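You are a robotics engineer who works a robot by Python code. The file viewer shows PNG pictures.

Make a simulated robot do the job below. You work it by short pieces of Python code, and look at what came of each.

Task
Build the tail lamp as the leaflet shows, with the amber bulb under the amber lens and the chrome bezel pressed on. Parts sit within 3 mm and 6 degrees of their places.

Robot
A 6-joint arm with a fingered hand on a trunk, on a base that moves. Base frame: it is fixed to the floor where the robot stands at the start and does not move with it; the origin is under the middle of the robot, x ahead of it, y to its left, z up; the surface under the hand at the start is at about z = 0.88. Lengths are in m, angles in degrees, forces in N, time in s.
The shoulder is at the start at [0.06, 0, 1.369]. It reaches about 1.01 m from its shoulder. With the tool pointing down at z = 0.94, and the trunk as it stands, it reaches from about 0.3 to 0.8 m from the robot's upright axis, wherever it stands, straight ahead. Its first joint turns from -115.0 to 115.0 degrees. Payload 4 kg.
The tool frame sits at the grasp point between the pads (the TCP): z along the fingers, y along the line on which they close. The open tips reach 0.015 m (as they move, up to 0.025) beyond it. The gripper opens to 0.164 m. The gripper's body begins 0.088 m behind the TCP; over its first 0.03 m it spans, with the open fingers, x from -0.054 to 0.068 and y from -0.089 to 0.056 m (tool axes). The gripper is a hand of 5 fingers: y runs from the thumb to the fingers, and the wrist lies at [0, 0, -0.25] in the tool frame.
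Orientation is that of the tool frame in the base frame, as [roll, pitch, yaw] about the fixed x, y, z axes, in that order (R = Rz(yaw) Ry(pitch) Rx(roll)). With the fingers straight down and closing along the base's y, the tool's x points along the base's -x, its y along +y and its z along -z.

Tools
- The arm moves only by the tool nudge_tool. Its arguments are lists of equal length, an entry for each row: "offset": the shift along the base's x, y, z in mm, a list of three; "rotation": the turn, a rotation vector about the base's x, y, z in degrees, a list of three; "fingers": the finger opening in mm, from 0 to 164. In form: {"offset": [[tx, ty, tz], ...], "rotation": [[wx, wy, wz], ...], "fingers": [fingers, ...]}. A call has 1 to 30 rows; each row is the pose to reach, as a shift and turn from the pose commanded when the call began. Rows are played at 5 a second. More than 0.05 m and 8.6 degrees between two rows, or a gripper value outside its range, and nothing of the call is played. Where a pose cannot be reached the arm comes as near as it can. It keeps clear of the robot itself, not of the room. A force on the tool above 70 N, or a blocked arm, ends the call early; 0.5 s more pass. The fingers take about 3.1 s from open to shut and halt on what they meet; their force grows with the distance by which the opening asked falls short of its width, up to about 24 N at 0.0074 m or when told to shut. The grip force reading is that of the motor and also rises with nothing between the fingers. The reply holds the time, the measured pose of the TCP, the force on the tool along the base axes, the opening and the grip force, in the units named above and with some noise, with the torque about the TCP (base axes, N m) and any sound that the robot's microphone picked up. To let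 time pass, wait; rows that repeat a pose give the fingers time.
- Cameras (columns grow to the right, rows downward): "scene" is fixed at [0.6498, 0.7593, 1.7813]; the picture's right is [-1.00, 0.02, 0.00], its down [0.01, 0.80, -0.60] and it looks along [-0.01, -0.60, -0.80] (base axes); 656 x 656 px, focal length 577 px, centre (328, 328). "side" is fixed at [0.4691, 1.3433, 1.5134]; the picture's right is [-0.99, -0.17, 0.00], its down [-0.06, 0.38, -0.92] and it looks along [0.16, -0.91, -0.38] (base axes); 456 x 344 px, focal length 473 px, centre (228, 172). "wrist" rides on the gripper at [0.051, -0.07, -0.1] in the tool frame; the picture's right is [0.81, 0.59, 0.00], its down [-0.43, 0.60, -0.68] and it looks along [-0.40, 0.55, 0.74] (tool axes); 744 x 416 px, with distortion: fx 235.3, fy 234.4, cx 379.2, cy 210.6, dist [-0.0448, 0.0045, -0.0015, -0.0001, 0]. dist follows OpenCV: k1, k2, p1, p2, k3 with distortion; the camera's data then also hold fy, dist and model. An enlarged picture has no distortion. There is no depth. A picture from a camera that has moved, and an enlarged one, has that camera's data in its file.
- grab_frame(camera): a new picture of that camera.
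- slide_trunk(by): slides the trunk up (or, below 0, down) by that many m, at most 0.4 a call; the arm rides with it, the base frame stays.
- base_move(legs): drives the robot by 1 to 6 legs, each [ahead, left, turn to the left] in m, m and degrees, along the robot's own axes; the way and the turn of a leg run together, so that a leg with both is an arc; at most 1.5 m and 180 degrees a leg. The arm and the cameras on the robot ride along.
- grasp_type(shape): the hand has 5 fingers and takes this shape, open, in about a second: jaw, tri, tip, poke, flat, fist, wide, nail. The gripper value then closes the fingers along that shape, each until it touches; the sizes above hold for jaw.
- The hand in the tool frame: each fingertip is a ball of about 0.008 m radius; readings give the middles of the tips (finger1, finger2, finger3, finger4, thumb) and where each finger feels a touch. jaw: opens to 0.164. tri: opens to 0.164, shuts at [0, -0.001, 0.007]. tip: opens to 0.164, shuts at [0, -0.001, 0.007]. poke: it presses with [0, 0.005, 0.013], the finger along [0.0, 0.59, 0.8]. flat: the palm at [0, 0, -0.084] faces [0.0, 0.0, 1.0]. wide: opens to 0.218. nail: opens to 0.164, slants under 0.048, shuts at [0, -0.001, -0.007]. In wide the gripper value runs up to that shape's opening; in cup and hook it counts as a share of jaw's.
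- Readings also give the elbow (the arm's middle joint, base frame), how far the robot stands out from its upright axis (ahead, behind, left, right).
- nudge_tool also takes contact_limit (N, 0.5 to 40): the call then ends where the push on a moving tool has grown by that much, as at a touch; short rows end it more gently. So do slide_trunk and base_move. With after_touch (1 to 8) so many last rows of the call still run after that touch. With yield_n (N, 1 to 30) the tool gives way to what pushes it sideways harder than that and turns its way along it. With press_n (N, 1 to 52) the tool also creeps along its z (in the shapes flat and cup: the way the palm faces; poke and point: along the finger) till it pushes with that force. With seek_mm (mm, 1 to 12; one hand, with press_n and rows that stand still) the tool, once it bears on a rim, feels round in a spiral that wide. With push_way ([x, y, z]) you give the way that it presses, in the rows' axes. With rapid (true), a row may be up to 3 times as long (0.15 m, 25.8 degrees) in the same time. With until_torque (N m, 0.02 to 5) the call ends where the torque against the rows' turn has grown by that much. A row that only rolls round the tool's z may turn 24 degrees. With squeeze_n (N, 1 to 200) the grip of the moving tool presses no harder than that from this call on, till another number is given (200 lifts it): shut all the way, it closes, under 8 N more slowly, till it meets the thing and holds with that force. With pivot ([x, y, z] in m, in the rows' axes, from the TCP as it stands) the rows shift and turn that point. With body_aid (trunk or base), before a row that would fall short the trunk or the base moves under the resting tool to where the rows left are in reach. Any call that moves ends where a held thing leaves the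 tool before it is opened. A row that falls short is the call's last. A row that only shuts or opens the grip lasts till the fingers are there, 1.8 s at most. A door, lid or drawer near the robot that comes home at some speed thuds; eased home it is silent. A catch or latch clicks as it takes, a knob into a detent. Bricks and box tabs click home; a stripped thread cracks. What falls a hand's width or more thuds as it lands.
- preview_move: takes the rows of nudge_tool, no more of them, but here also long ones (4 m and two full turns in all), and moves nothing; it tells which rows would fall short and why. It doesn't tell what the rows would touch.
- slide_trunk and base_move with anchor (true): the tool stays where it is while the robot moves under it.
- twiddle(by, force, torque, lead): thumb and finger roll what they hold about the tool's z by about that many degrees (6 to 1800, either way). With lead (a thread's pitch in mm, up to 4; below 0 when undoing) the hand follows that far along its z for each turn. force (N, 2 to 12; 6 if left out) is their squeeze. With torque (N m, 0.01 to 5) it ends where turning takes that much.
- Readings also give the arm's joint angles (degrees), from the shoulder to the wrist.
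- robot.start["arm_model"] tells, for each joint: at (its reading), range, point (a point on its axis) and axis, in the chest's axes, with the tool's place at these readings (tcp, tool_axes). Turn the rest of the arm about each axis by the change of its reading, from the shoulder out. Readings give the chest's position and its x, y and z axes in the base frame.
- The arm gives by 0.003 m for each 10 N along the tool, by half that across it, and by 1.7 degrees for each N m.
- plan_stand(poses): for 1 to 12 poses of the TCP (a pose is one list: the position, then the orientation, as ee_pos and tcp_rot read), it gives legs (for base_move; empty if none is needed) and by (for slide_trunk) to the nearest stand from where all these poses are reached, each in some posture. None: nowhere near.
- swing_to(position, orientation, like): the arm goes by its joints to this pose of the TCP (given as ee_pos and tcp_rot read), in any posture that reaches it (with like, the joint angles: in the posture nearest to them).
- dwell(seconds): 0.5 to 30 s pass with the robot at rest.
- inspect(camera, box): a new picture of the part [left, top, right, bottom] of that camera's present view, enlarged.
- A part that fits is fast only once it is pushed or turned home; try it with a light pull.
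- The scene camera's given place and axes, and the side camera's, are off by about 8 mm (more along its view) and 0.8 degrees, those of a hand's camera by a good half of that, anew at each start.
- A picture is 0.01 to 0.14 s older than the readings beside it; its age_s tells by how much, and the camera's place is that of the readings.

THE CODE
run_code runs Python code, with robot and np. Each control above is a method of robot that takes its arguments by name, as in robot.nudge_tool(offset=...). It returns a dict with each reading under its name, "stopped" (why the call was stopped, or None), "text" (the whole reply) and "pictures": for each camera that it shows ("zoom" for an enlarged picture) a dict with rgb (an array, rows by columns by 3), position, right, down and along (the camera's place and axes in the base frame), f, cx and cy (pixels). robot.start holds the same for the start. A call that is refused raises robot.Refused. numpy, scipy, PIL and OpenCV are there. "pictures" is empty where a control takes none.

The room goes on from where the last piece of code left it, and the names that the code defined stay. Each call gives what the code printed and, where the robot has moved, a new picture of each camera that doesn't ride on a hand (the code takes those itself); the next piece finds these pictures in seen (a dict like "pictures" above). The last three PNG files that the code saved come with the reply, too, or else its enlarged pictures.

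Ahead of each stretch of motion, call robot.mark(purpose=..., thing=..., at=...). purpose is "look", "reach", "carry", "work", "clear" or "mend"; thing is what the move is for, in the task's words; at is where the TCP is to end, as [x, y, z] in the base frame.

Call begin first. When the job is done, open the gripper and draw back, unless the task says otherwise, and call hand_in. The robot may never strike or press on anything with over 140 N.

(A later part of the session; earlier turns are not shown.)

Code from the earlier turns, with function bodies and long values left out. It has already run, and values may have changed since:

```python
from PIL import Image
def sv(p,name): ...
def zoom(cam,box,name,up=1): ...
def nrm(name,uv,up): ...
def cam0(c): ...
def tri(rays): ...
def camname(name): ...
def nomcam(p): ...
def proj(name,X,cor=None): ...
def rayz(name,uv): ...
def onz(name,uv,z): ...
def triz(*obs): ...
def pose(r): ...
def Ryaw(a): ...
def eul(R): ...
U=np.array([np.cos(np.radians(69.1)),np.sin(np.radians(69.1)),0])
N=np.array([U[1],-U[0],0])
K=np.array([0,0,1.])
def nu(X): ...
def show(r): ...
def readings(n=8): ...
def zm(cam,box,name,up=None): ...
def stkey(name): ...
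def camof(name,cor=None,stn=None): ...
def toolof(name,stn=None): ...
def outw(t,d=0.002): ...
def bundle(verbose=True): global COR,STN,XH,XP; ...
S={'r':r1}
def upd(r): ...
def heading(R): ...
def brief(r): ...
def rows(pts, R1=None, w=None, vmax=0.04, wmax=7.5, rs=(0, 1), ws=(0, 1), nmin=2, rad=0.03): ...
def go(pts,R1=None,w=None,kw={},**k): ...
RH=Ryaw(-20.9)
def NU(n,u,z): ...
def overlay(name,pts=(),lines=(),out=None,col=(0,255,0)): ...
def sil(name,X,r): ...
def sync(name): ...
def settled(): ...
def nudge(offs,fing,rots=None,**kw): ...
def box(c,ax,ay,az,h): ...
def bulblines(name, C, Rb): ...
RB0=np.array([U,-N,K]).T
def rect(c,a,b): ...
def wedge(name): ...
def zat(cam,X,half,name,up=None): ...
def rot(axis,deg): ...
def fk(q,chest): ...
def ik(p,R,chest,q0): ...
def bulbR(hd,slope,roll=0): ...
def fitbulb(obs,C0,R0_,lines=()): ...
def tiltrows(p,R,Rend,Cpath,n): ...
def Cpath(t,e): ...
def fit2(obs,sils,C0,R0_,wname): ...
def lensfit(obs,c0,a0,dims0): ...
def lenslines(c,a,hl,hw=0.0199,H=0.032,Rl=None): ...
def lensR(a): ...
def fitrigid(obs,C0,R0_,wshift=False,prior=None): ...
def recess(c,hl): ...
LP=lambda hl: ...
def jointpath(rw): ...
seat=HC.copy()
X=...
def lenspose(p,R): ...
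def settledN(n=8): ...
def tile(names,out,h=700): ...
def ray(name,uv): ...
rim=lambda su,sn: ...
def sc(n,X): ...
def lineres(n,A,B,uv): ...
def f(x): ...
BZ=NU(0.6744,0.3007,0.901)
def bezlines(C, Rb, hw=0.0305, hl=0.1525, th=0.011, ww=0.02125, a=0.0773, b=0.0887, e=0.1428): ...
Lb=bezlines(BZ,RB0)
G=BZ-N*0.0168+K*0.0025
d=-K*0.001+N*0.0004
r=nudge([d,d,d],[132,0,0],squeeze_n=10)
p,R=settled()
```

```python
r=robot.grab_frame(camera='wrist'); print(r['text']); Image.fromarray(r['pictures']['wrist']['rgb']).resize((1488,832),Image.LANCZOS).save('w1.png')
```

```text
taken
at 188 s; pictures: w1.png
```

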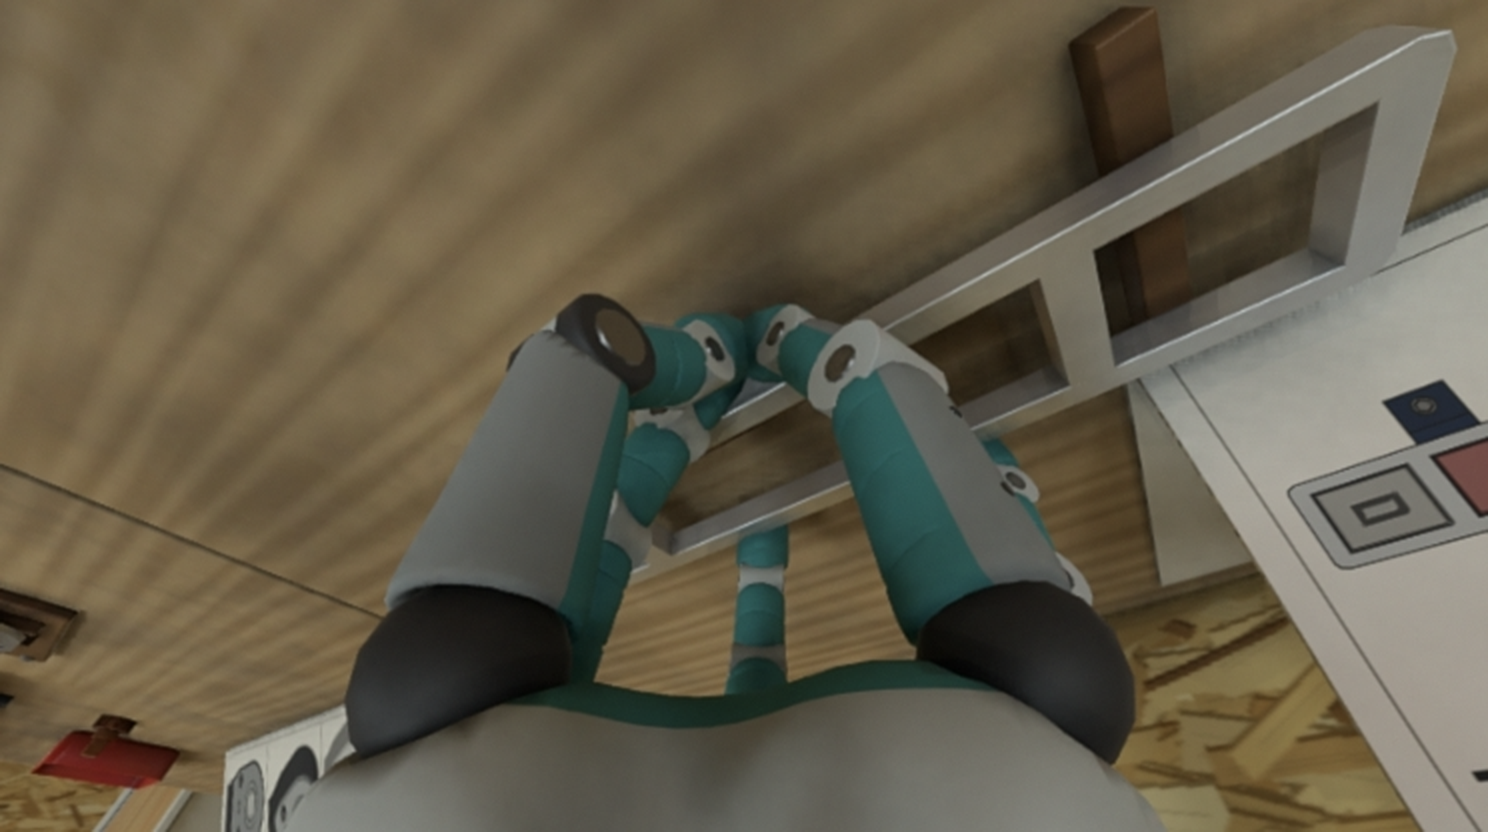

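```python
r=robot.dwell(seconds=0.5); brief(r); S['r']=r
zat('side',BZ,45,'b1'); zat('scene',BZ,70,'c1')
```

```text
t: 190.3 | ee_pos: [0.7203, 0.0482, 0.9038] | tcp_rot: [-179.5, 0.1, 68.8] | wrist_force: [-0.2, 1.0, -0.2] | mean force: [-0.2, -0.2, -0.31] | ft_torque: [-0.06, -0.01, 0.0] | width: 0.0406 | grasp_force: 10.1 | fingertips: [[0.0088, -0.0057, 0.007], [0.0412, 0.0645, 0.0057], [-0.04, 0.0634, 0.0061], [-0.0067, -0.0056, 0.0086], [0.0001, -0.0121, 0.0054]] | touch: [[0.0054, -0.0041, 0.0066], [0.0407, 0.059, 0.0049], [-0.0399, 0.0577, 0.0055], [-0.0051, -0.0042, 0.0076], -] | stops so far: 1
   nu [0.6557 0.302  0.9038] head -21.20 tilt [-0.5   0.09] F nu [-0.5  0.9 -0.2]
at 191 s; pictures: scene, side, b1.png, c1.png
```

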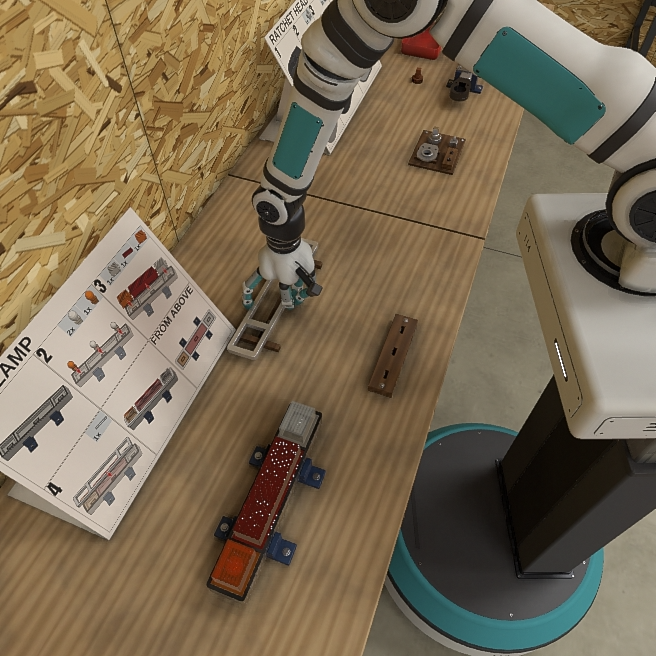

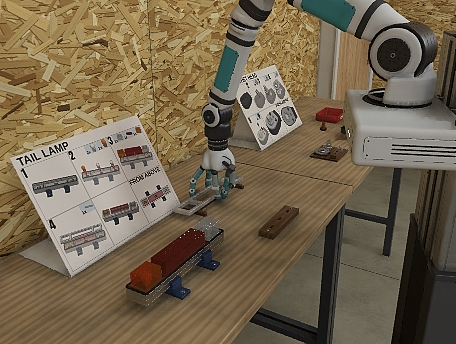

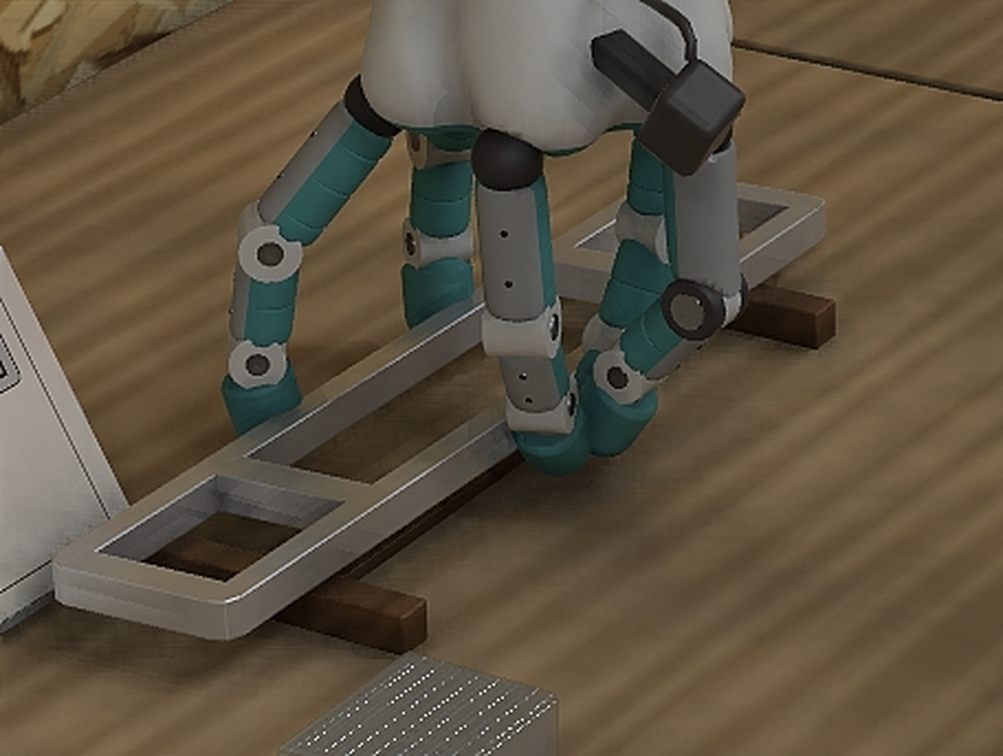

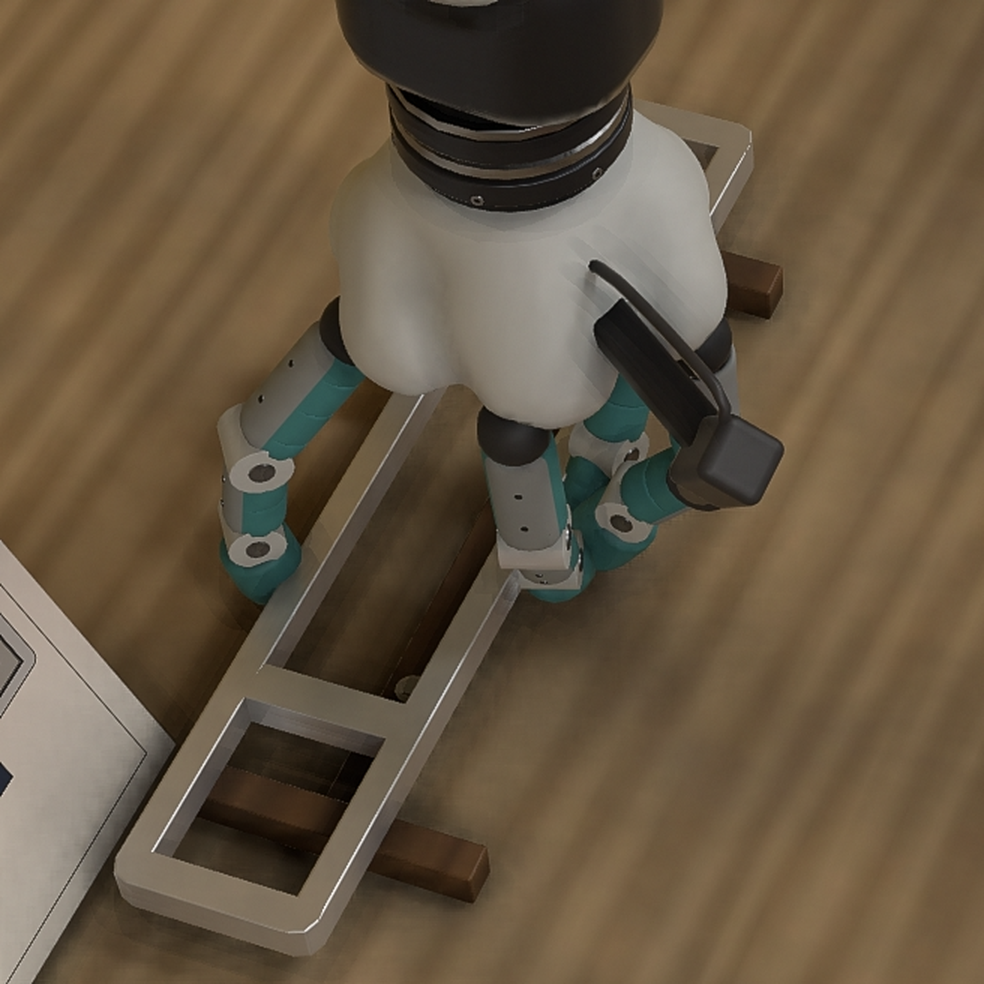

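```python
p,R=settled(); S['p'],S['R']=p,R
robot.mark(purpose='carry',thing='chrome bezel',at=(seat-N*0.0285+K*0.016).tolist())
r=go([p+K*0.03-N*0.004],None,0,vmax=0.009)
p,R=settled()
r=robot.grab_frame(camera='wrist'); Image.fromarray(r['pictures']['wrist']['rgb']).resize((1488,832),Image.LANCZOS).save('w1.png')
zat('side',BZ+K*0.03,45,'b1'); zat('scene',BZ+K*0.03,75,'c1')
```

```text
settled nu [0.6572 0.3014 0.9023] head -21.19 tilt [-0.42  0.12]
t: 194.2 | ee_pos: [0.7182, 0.048, 0.9329] | tcp_rot: [-179.4, -0.1, 68.9] | wrist_force: [0.3, 0.2, -1.0] | ft_torque: [0.05, 0.04, 0.0] | width: 0.0406 | grasp_force: 10.2 | fingertips: [[0.0088, -0.0057, 0.007], [0.0412, 0.0645, 0.0057], [-0.04, 0.0634, 0.0061], [-0.0067, -0.0056, 0.0086], [0.0001, -0.0121, 0.0054]] | touch: [[0.0058, -0.004, 0.007], [0.0409, 0.0583, 0.0051], [-0.0403, 0.0582, 0.0065], [-0.0064, -0.0046, 0.0076], -] | stops so far: 1
   nu [0.6538 0.3011 0.9329] head -21.10 tilt [-0.52  0.31] F nu [ 0.2  0.3 -1. ]
   rows 5 err mm [ 0.4 -0.6  0.6]
   settled nu [0.6532 0.3008 0.9322] head -21.16 tilt [-0.53  0.31]
at 195 s; pictures: scene, side, w1.png, b1.png, c1.png
```

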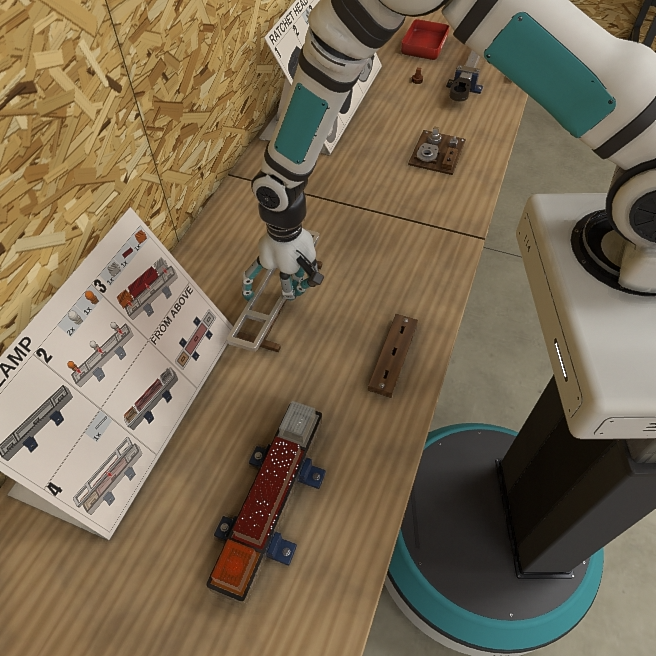

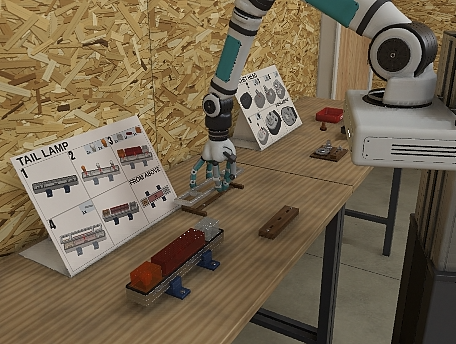

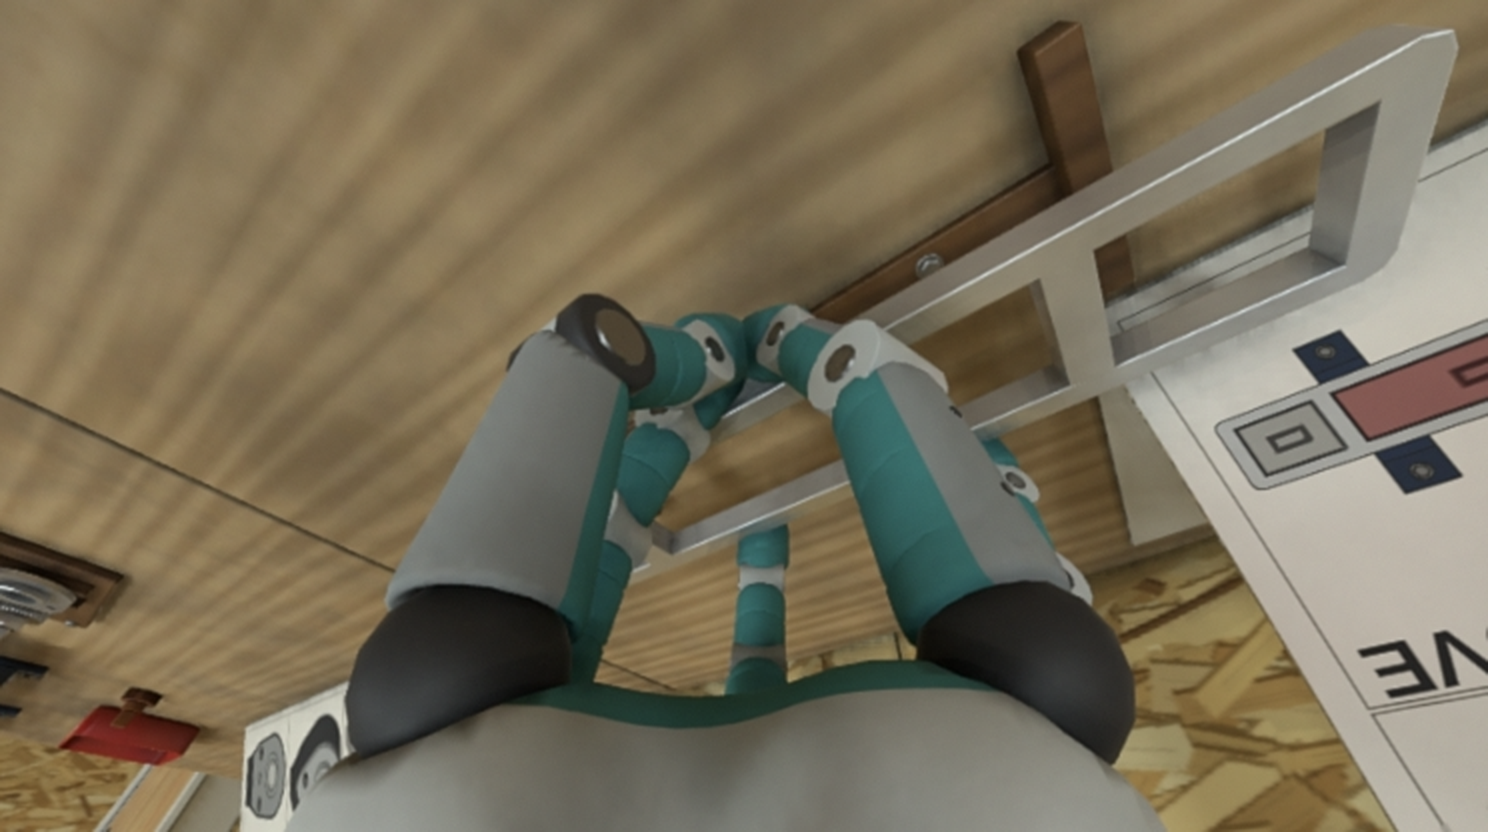

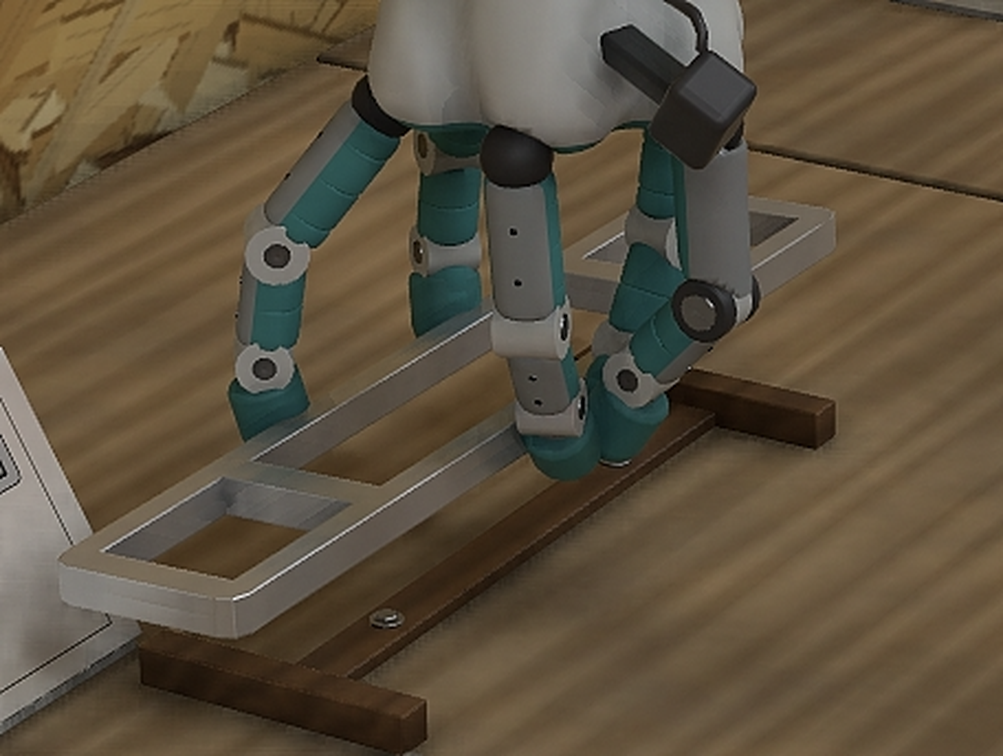

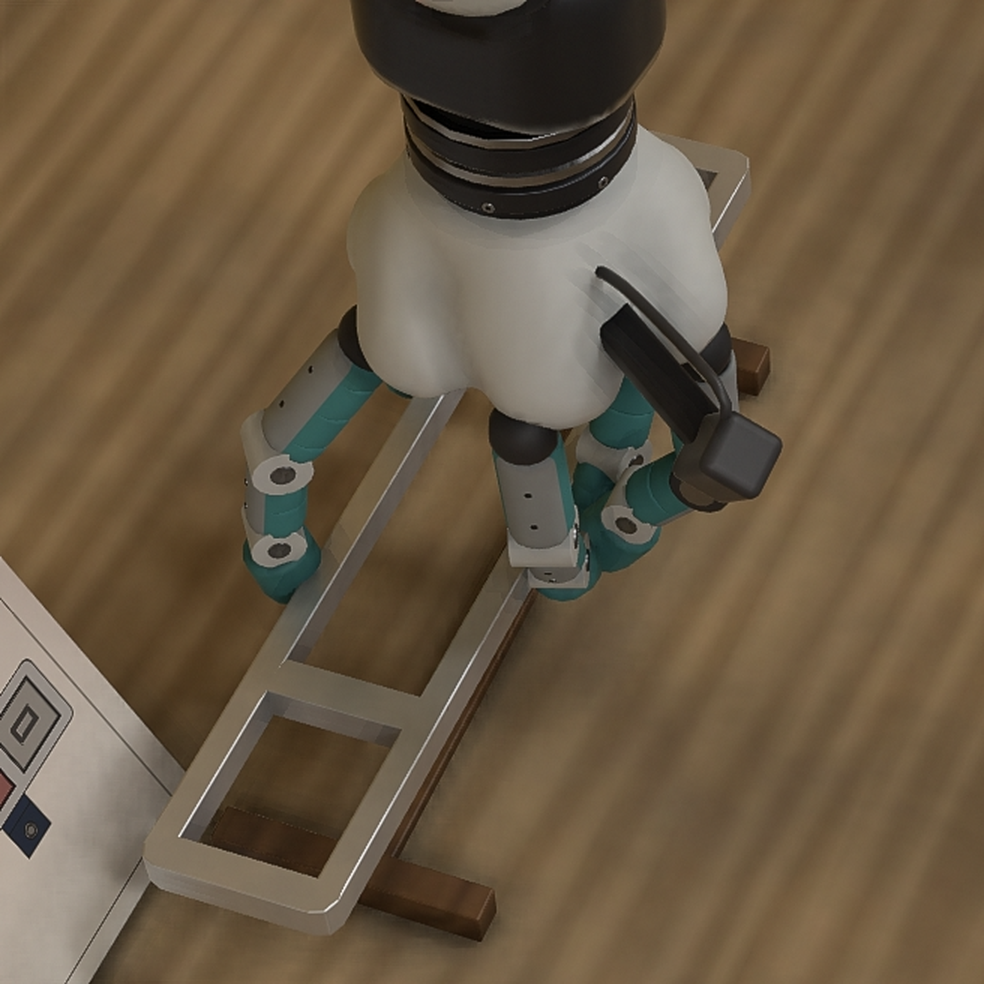

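```python
ww,a_,b_,e_=0.021,0.0771,0.0891,0.1429
obs=[('c1',(179,835),(e_,-ww,0)),('c1',(318,876),(e_,ww,0)),('c1',(269,691),(b_,-ww,0)),('c1',(403,729),(b_,ww,0)),('c1',(288,659),(a_,-ww,0)),('c1',(421,696),(a_,ww,0)),('c1',(716,171),(-e_,ww,0)),
 ('b1',(104,551),(e_,-ww,0)),('b1',(235,579),(e_,ww,0)),('b1',(225,477),(b_,-ww,0)),('b1',(352,504),(b_,ww,0)),('b1',(252,460),(a_,-ww,0)),('b1',(800,218),(-e_,ww,0)),('b1',(583,257),(-b_,-ww,0))]
C,Rb=fitrigid(obs,BZ+K*0.03+N*0.007,RB0)
print(nu(C),(RB0.T@Rb).round(4))
bT=R.T@(C-p); bR=R.T@Rb; print('in hand',bT.round(4),bR.round(4))
BL=lambda C,Rb: bezlines(C,Rb,hw=0.03,ww=ww,a=a_,b=b_,e=e_)
zm('wrist',[500,5,740,215],'w2'); overlay('w2',lines=BL(C,Rb),out='w2o')
zm('wrist',[300,180,440,300],'w3'); overlay('w3',lines=BL(C,Rb),out='w3o')
overlay('b1',lines=BL(C,Rb),out='b1o')
import shutil
for i,f in enumerate(['w2o','w3o','b1o']): Image.open(f+'.png').save('o%d.png'%i)
```

```text
res mm max 0.85 wrist shift [0. 0. 0.]
[0.6828 0.3005 0.9314] [[ 0.9999  0.0158 -0.003 ]
 [-0.016   0.9983 -0.0563]
 [ 0.0022  0.0564  0.9984]]
in hand [-0.0002  0.0296  0.0004] [[ 0.9999  0.0114 -0.0011]
 [ 0.0114 -0.9989  0.0457]
 [-0.0006 -0.0457 -0.999 ]]
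at 198 s; pictures: o0.png, o1.png, o2.png
```

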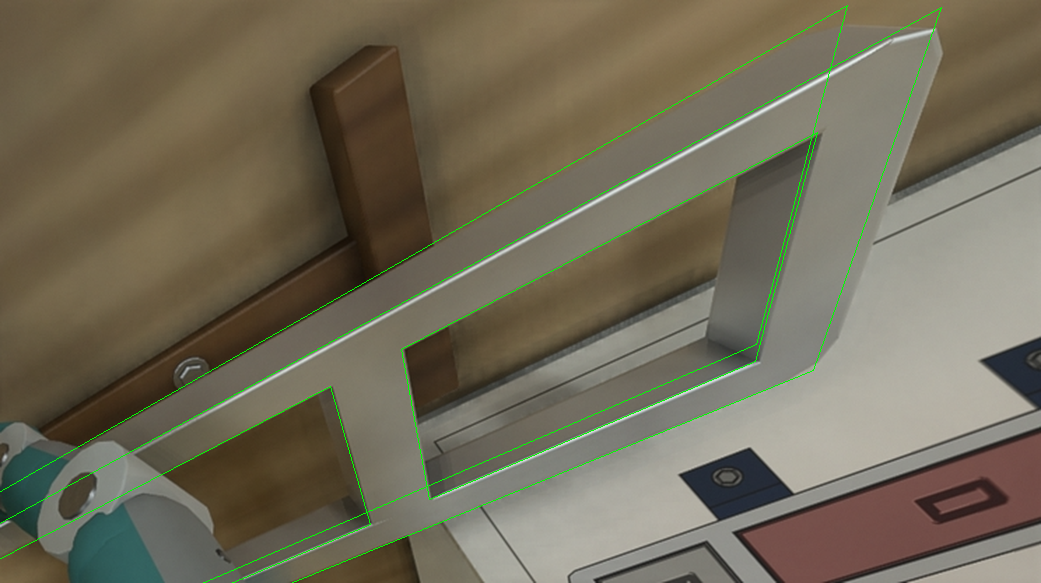

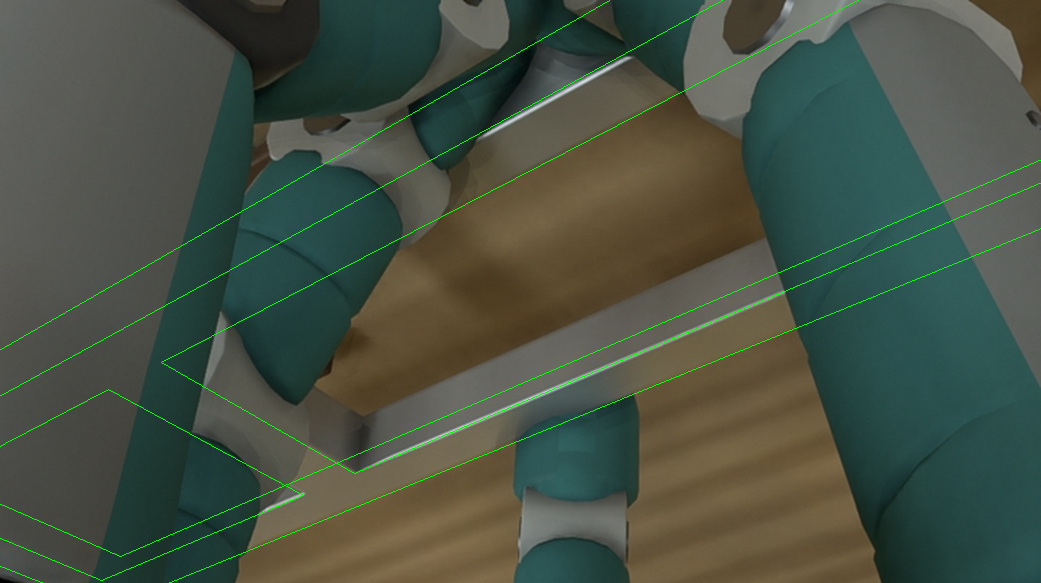

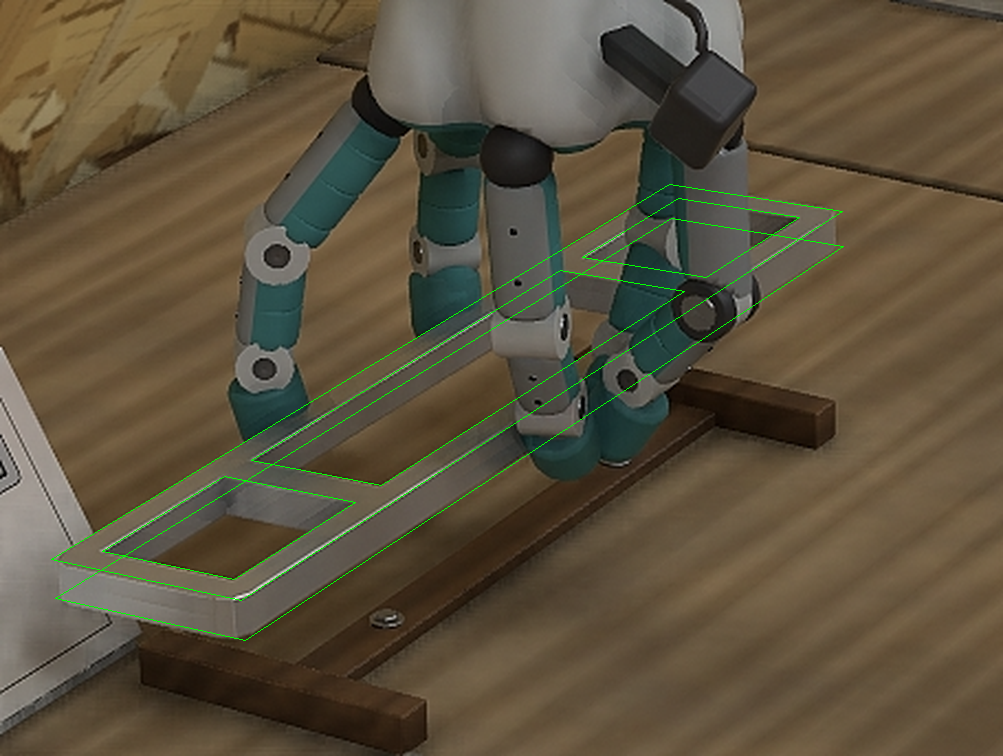

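```python
BT=seat-N*0.0002+U*0.0001; BT[2]=0.939      # top-face centre when it lies on the gasket
RtB=RB0@bR.T; TB=BT-RtB@bT
print(nu(TB),heading(RtB))
S['p'],S['R']=p,R
pts=[NU(0.635,0.315,1.005),np.array([TB[0],TB[1],1.005]),TB+K*0.035]
rw=rows(pts,RtB,0,vmax=0.03,rad=0.04,rs=(0.1,0.7)); print(robot.preview_move(**rw)['text'][:60])
robot.mark(purpose='carry',thing='chrome bezel',at=TB.tolist())
r=go(pts,RtB,0,vmax=0.03,rad=0.04,rs=(0.1,0.7))
p,R=settled(); C,Rb=p+R@bT,R@bR; print(((nu(C)-nu(BT))*1000).round(1),(RB0.T@Rb).round(4))
zat('side',seat+U*0.115+K*0.04,28,'b1'); zat('side',seat-U*0.115+K*0.04,26,'b2'); zat('scene',seat+U*0.115+K*0.04,36,'c1')
```

```text
[0.4999 0.6805 0.938 ] -20.24513964427012
every row is in reach
fingertips at the last pose, as now be
t: 204.5 | ee_pos: [0.7098, 0.4595, 0.974] | tcp_rot: [177.1, 0.4, 69.9] | wrist_force: [-0.9, -0.6, -1.3] | ft_torque: [0.02, 0.05, -0.01] | width: 0.0406 | grasp_force: 9.6 | fingertips: [[0.0088, -0.0057, 0.007], [0.0412, 0.0645, 0.0057], [-0.04, 0.0634, 0.0061], [-0.0067, -0.0056, 0.0086], [0.0001, -0.0121, 0.0054]] | touch: [[0.0061, -0.0034, 0.0069], [0.0412, 0.0588, 0.0064], [-0.0397, 0.0594, 0.0054], [-0.0055, -0.0038, 0.0082], -] | stops so far: 1
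   nu [0.4992 0.6825 0.974 ] head -20.08 tilt [ 2.58 -1.37] F nu [-0.6 -0.9 -1.3]
   rows 19 err mm [-0.   2.1  1. ]
   settled nu [0.4988 0.6817 0.9733] head -20.17 tilt [ 2.59 -1.4 ]
[-1.1  1.2 35.4] [[ 1.     -0.001   0.0062]
 [ 0.001   1.      0.0052]
 [-0.0062 -0.0052  1.    ]]
at 205 s; pictures: scene, side, b1.png, b2.png, c1.png
```

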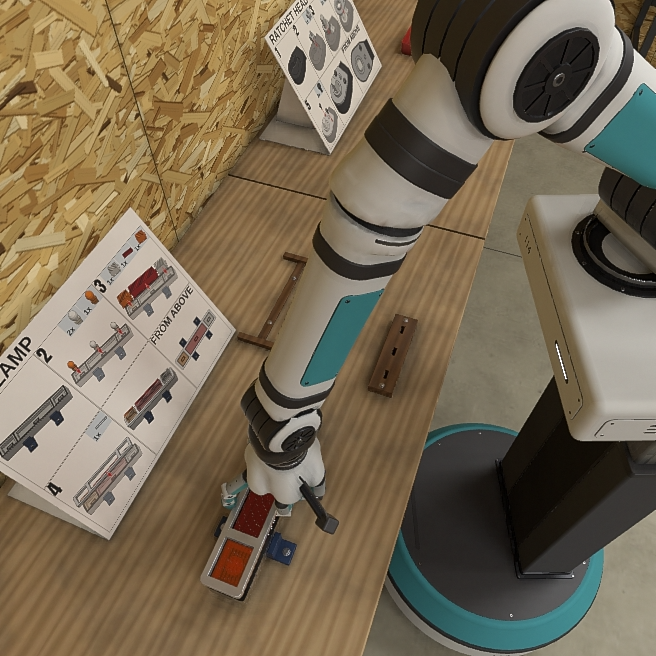

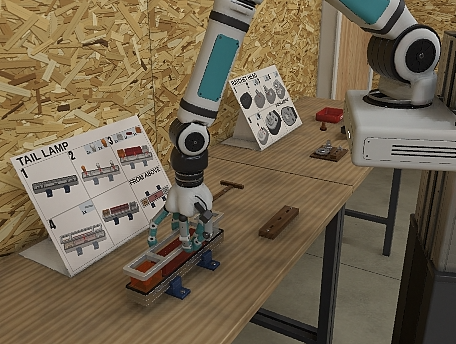

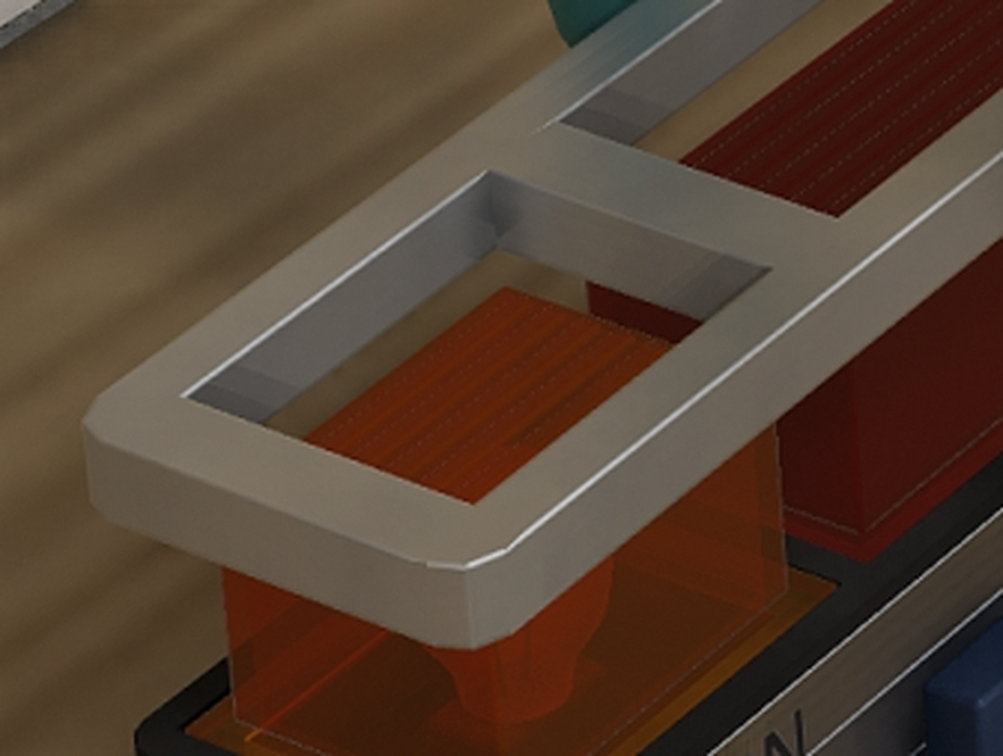

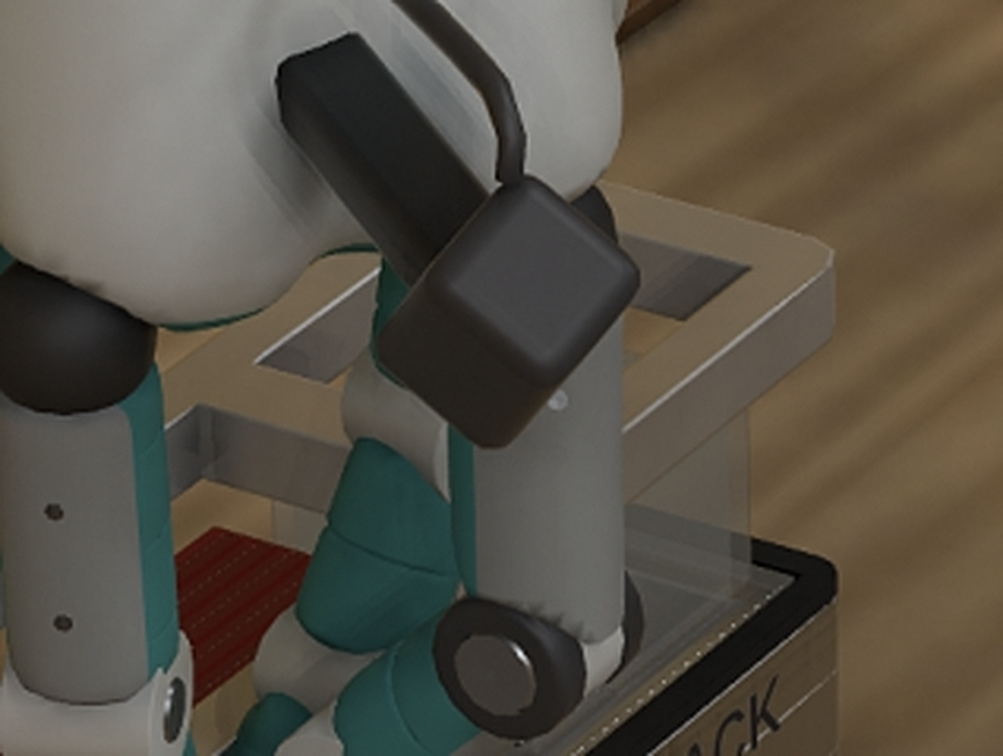

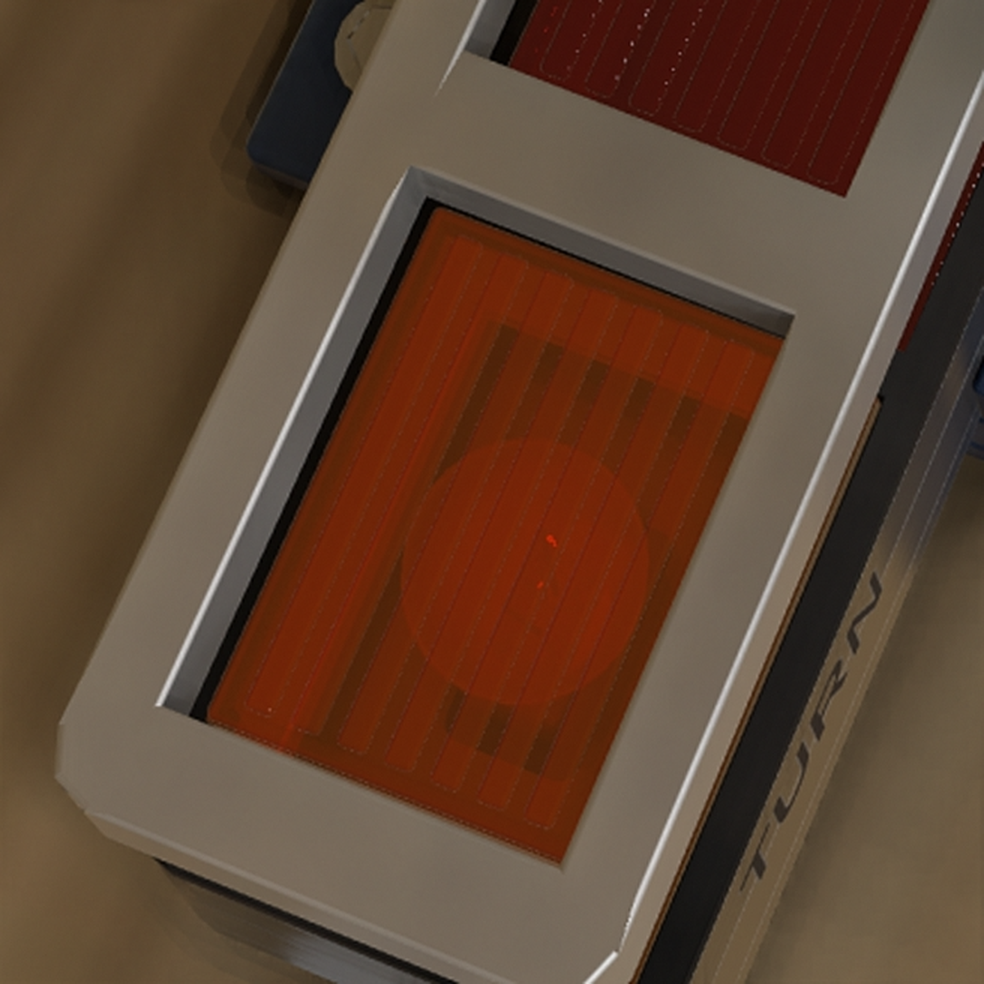

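```python
obs=[('b1',(184,396),(e_,-ww,0)),('b1',(472,505),(e_,ww,0)),('b1',(488,170),(b_,-ww,0)),('b1',(772,268),(b_,ww,0)),('b1',(556,121),(a_,-ww,0)),('b1',(837,218),(a_,ww,0)),
 ('b2',(197,404),(-a_,-ww,0)),('b2',(255,363),(-b_,-ww,0)),('b2',(752,267),(-e_,ww,0)),
 ('c1',(159,705),(e_,-ww,0)),('c1',(563,866),(e_,ww,0)),('c1',(412,166),(b_,-ww,0)),('c1',(795,316),(b_,ww,0)),('c1',(464,50),(a_,-ww,0)),('c1',(846,197),(a_,ww,0))]
C2,Rb2=fitrigid(obs,C,Rb); print(((nu(C2)-nu(seat))*1000).round(2),(RB0.T@Rb2).round(4))
for su in (1,-1): print(su,((nu(C2+Rb2@np.array([su*0.116,0,-0.011]))-nu(seat))*1000).round(2))
X=triz(('b1',(504,287)),('c1',(433,205))); print('amber far inner top corner',((nu(X)-nu(seat))*1000).round(2))
print('red far -u top',((nu(onz('b2',(217,526),0.957))-nu(seat))*1000).round(2))
LL=lenslines(seat,69.1,0.076)+lenslines(seat+U*0.116,69.1,0.026)+lenslines(seat-U*0.116,69.1,0.026)
for i,n in enumerate(['b1','b2','c1']): overlay(n,lines=LL+BL(C2,Rb2)[2:],out='o%d'%i)
```

```text
res mm max 0.39 wrist shift [-0. -0. -0.]
[-0.85  1.81 49.11] [[ 1.     -0.0035  0.0066]
 [ 0.0035  1.      0.0042]
 [-0.0066 -0.0042  1.    ]]
1 [ -1.21 117.74  37.35]
-1 [  -0.4  -114.26   38.87]
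Traceback (most recent call last):
  File "code103", line 6, in <module>
    X=triz(('b1',(504,287)),('c1',(433,205))); print('amber far inner top corner',((nu(X)-nu(seat))*1000).round(2))
                                                                                    ~~^^^
  File "code10", line 3, in nu
    def nu(X): X=np.asarray(X); return np.array([X@N,X@U,X[2]])
                 ~~~~~~~~~~^^^
ValueError: setting an array element with a sequence. The requested array has an inhomogeneous shape after 1 dimensions. The detected shape was (2,) + inhomogeneous part.
at 205 s; pictures: none, as the robot has not moved
```

```python
X=triz(('b1',(504,287)),('c1',(433,205))); print(X); X=X[0]; print('amber far inner top corner',((nu(X)-nu(seat))*1000).round(2))
print('red far -u top',((nu(onz('b2',(217,526),0.957))-nu(seat))*1000).round(2))
LL=lenslines(seat,69.1,0.076)+lenslines(seat+U*0.116,69.1,0.026)+lenslines(seat-U*0.116,69.1,0.026)
for i,n in enumerate(['b1','b2','c1']): overlay(n,lines=LL+BL(C2,Rb2)[2:],out='o%d'%i)
```

```text
(array([0.7887, 0.5237, 0.9567]), [np.float64(0.14), np.float64(0.14)])
amber far inner top corner [20.25 90.11 31.74]
red far -u top [ 19.02 -76.01  32.  ]
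at 205 s; pictures: o0.png, o1.png, o2.png
```

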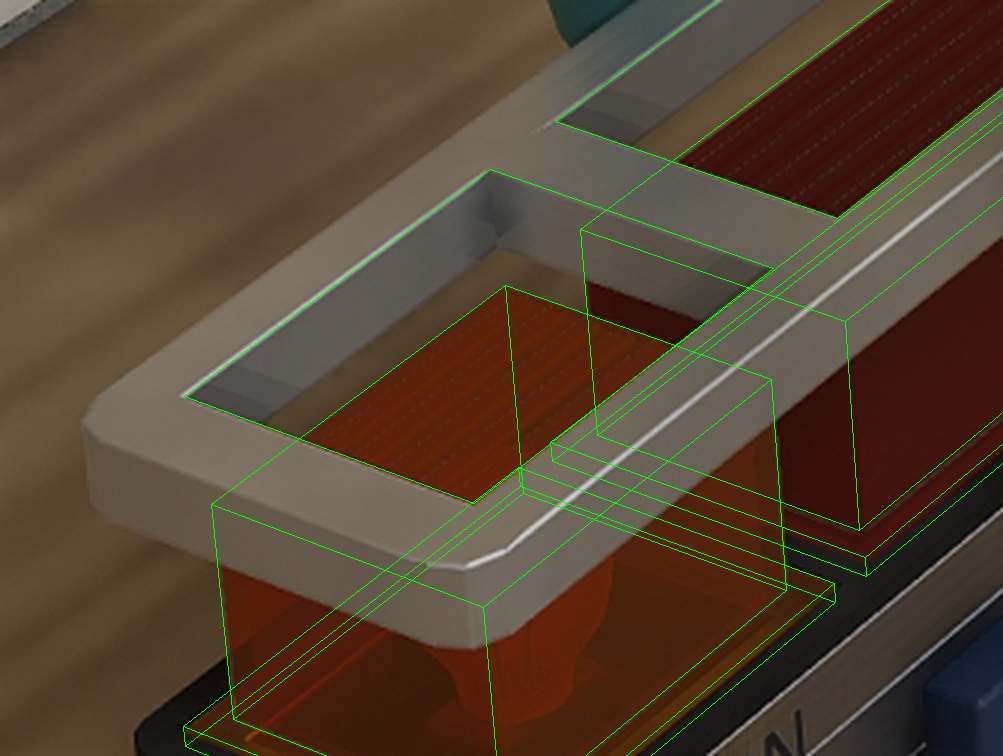

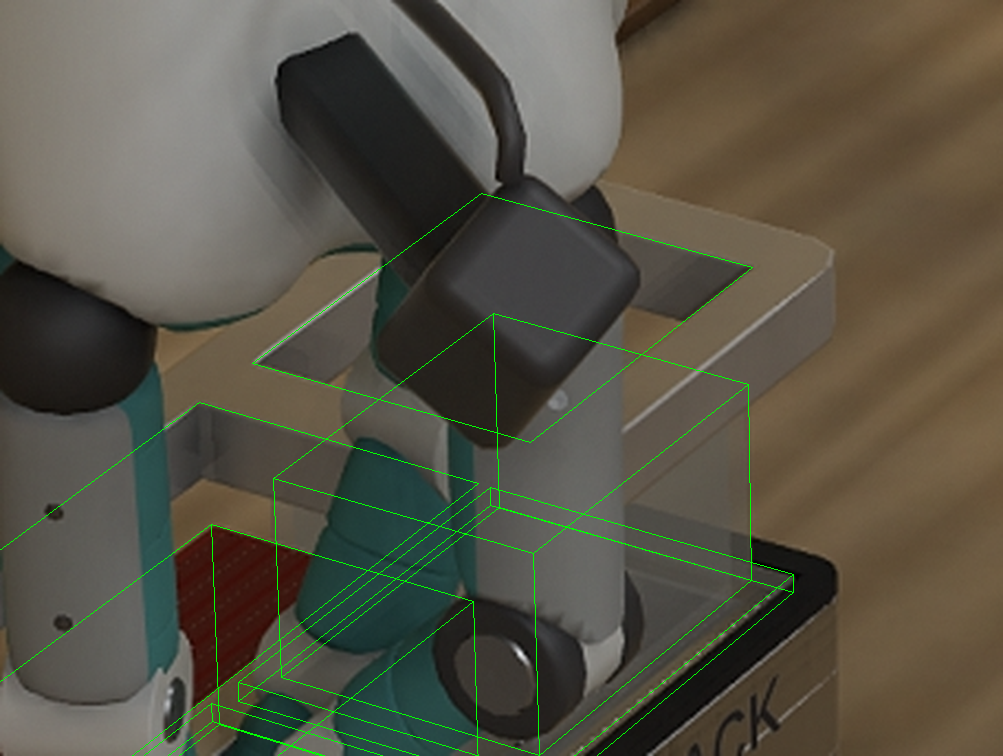

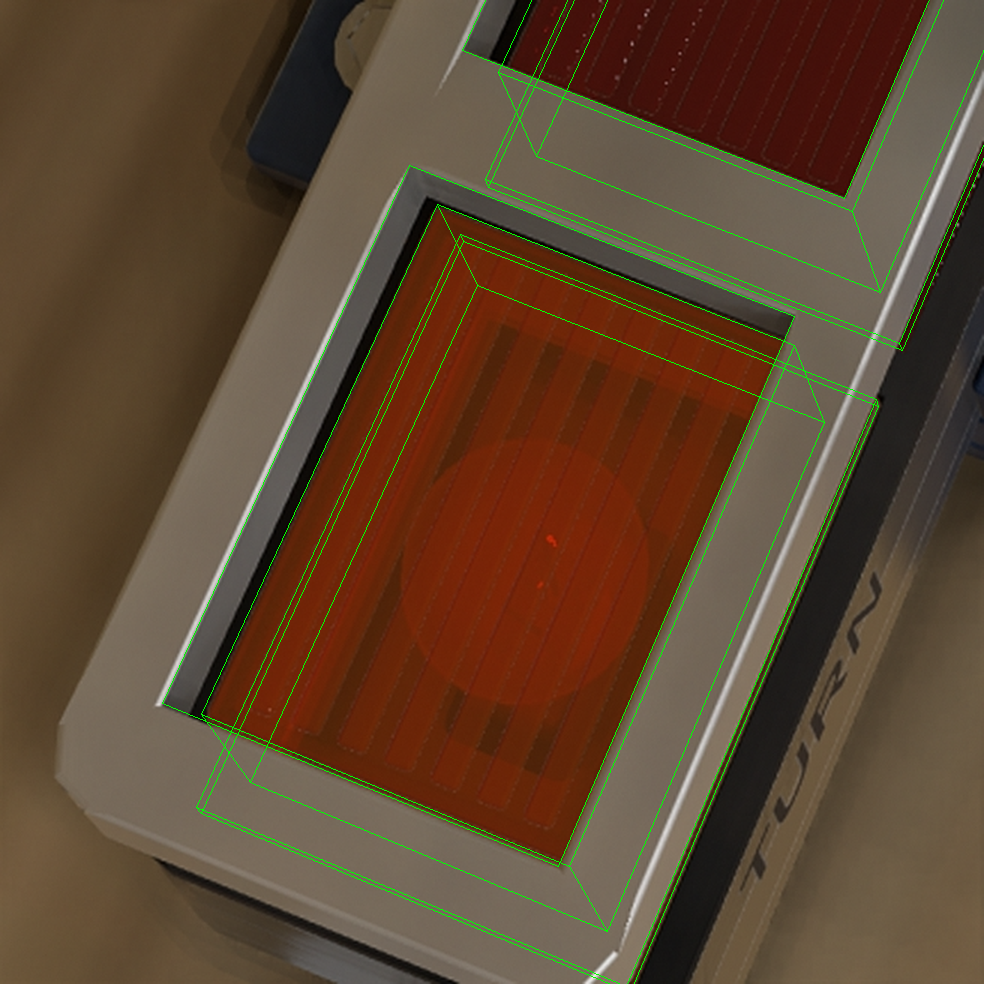

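```python
bT=R.T@(C2-p); bR=R.T@Rb2
S['p'],S['R']=p,R
RtB=RB0@bR.T; TB=BT-RtB@bT
r=go([TB+K*0.031],RtB,0,nmin=3)
p,R=settled(); C,Rb=p+R@bT,R@bR; print(((nu(C)-nu(BT))*1000).round(1),(RB0.T@Rb).round(4))
zat('side',seat+U*0.115+K*0.04,28,'b1'); zat('side',seat-U*0.115+K*0.04,26,'b2'); zat('scene',seat+U*0.115+K*0.04,36,'c1')
```

```text
t: 208.4 | ee_pos: [0.709, 0.4559, 0.97] | tcp_rot: [177.4, 0.1, 69.9] | wrist_force: [-0.2, 0.6, -1.4] | ft_torque: [0.01, 0.04, 0.02] | width: 0.0406 | grasp_force: 10.1 | fingertips: [[0.0088, -0.0057, 0.007], [0.0412, 0.0645, 0.0057], [-0.04, 0.0634, 0.0061], [-0.0067, -0.0056, 0.0086], [0.0001, -0.0121, 0.0054]] | touch: [[0.0057, -0.0043, 0.0074], [0.0406, 0.0592, 0.0059], [-0.0401, 0.0588, 0.0062], [-0.0048, -0.0038, 0.0082], -] | stops so far: 1
   nu [0.4997 0.6788 0.97  ] head -20.10 tilt [ 2.41 -0.99] F nu [-0.4  0.5 -1.4]
   rows 3 err mm [-0.2 -1.3  0.7]
   settled nu [0.4996 0.6793 0.9686] head -20.10 tilt [ 2.41 -0.81]
[ 0.2 -0.6 30.2] [[ 1.     -0.005  -0.0018]
 [ 0.005   1.     -0.0024]
 [ 0.0018  0.0024  1.    ]]
at 209 s; pictures: scene, side, b1.png, b2.png, c1.png
```

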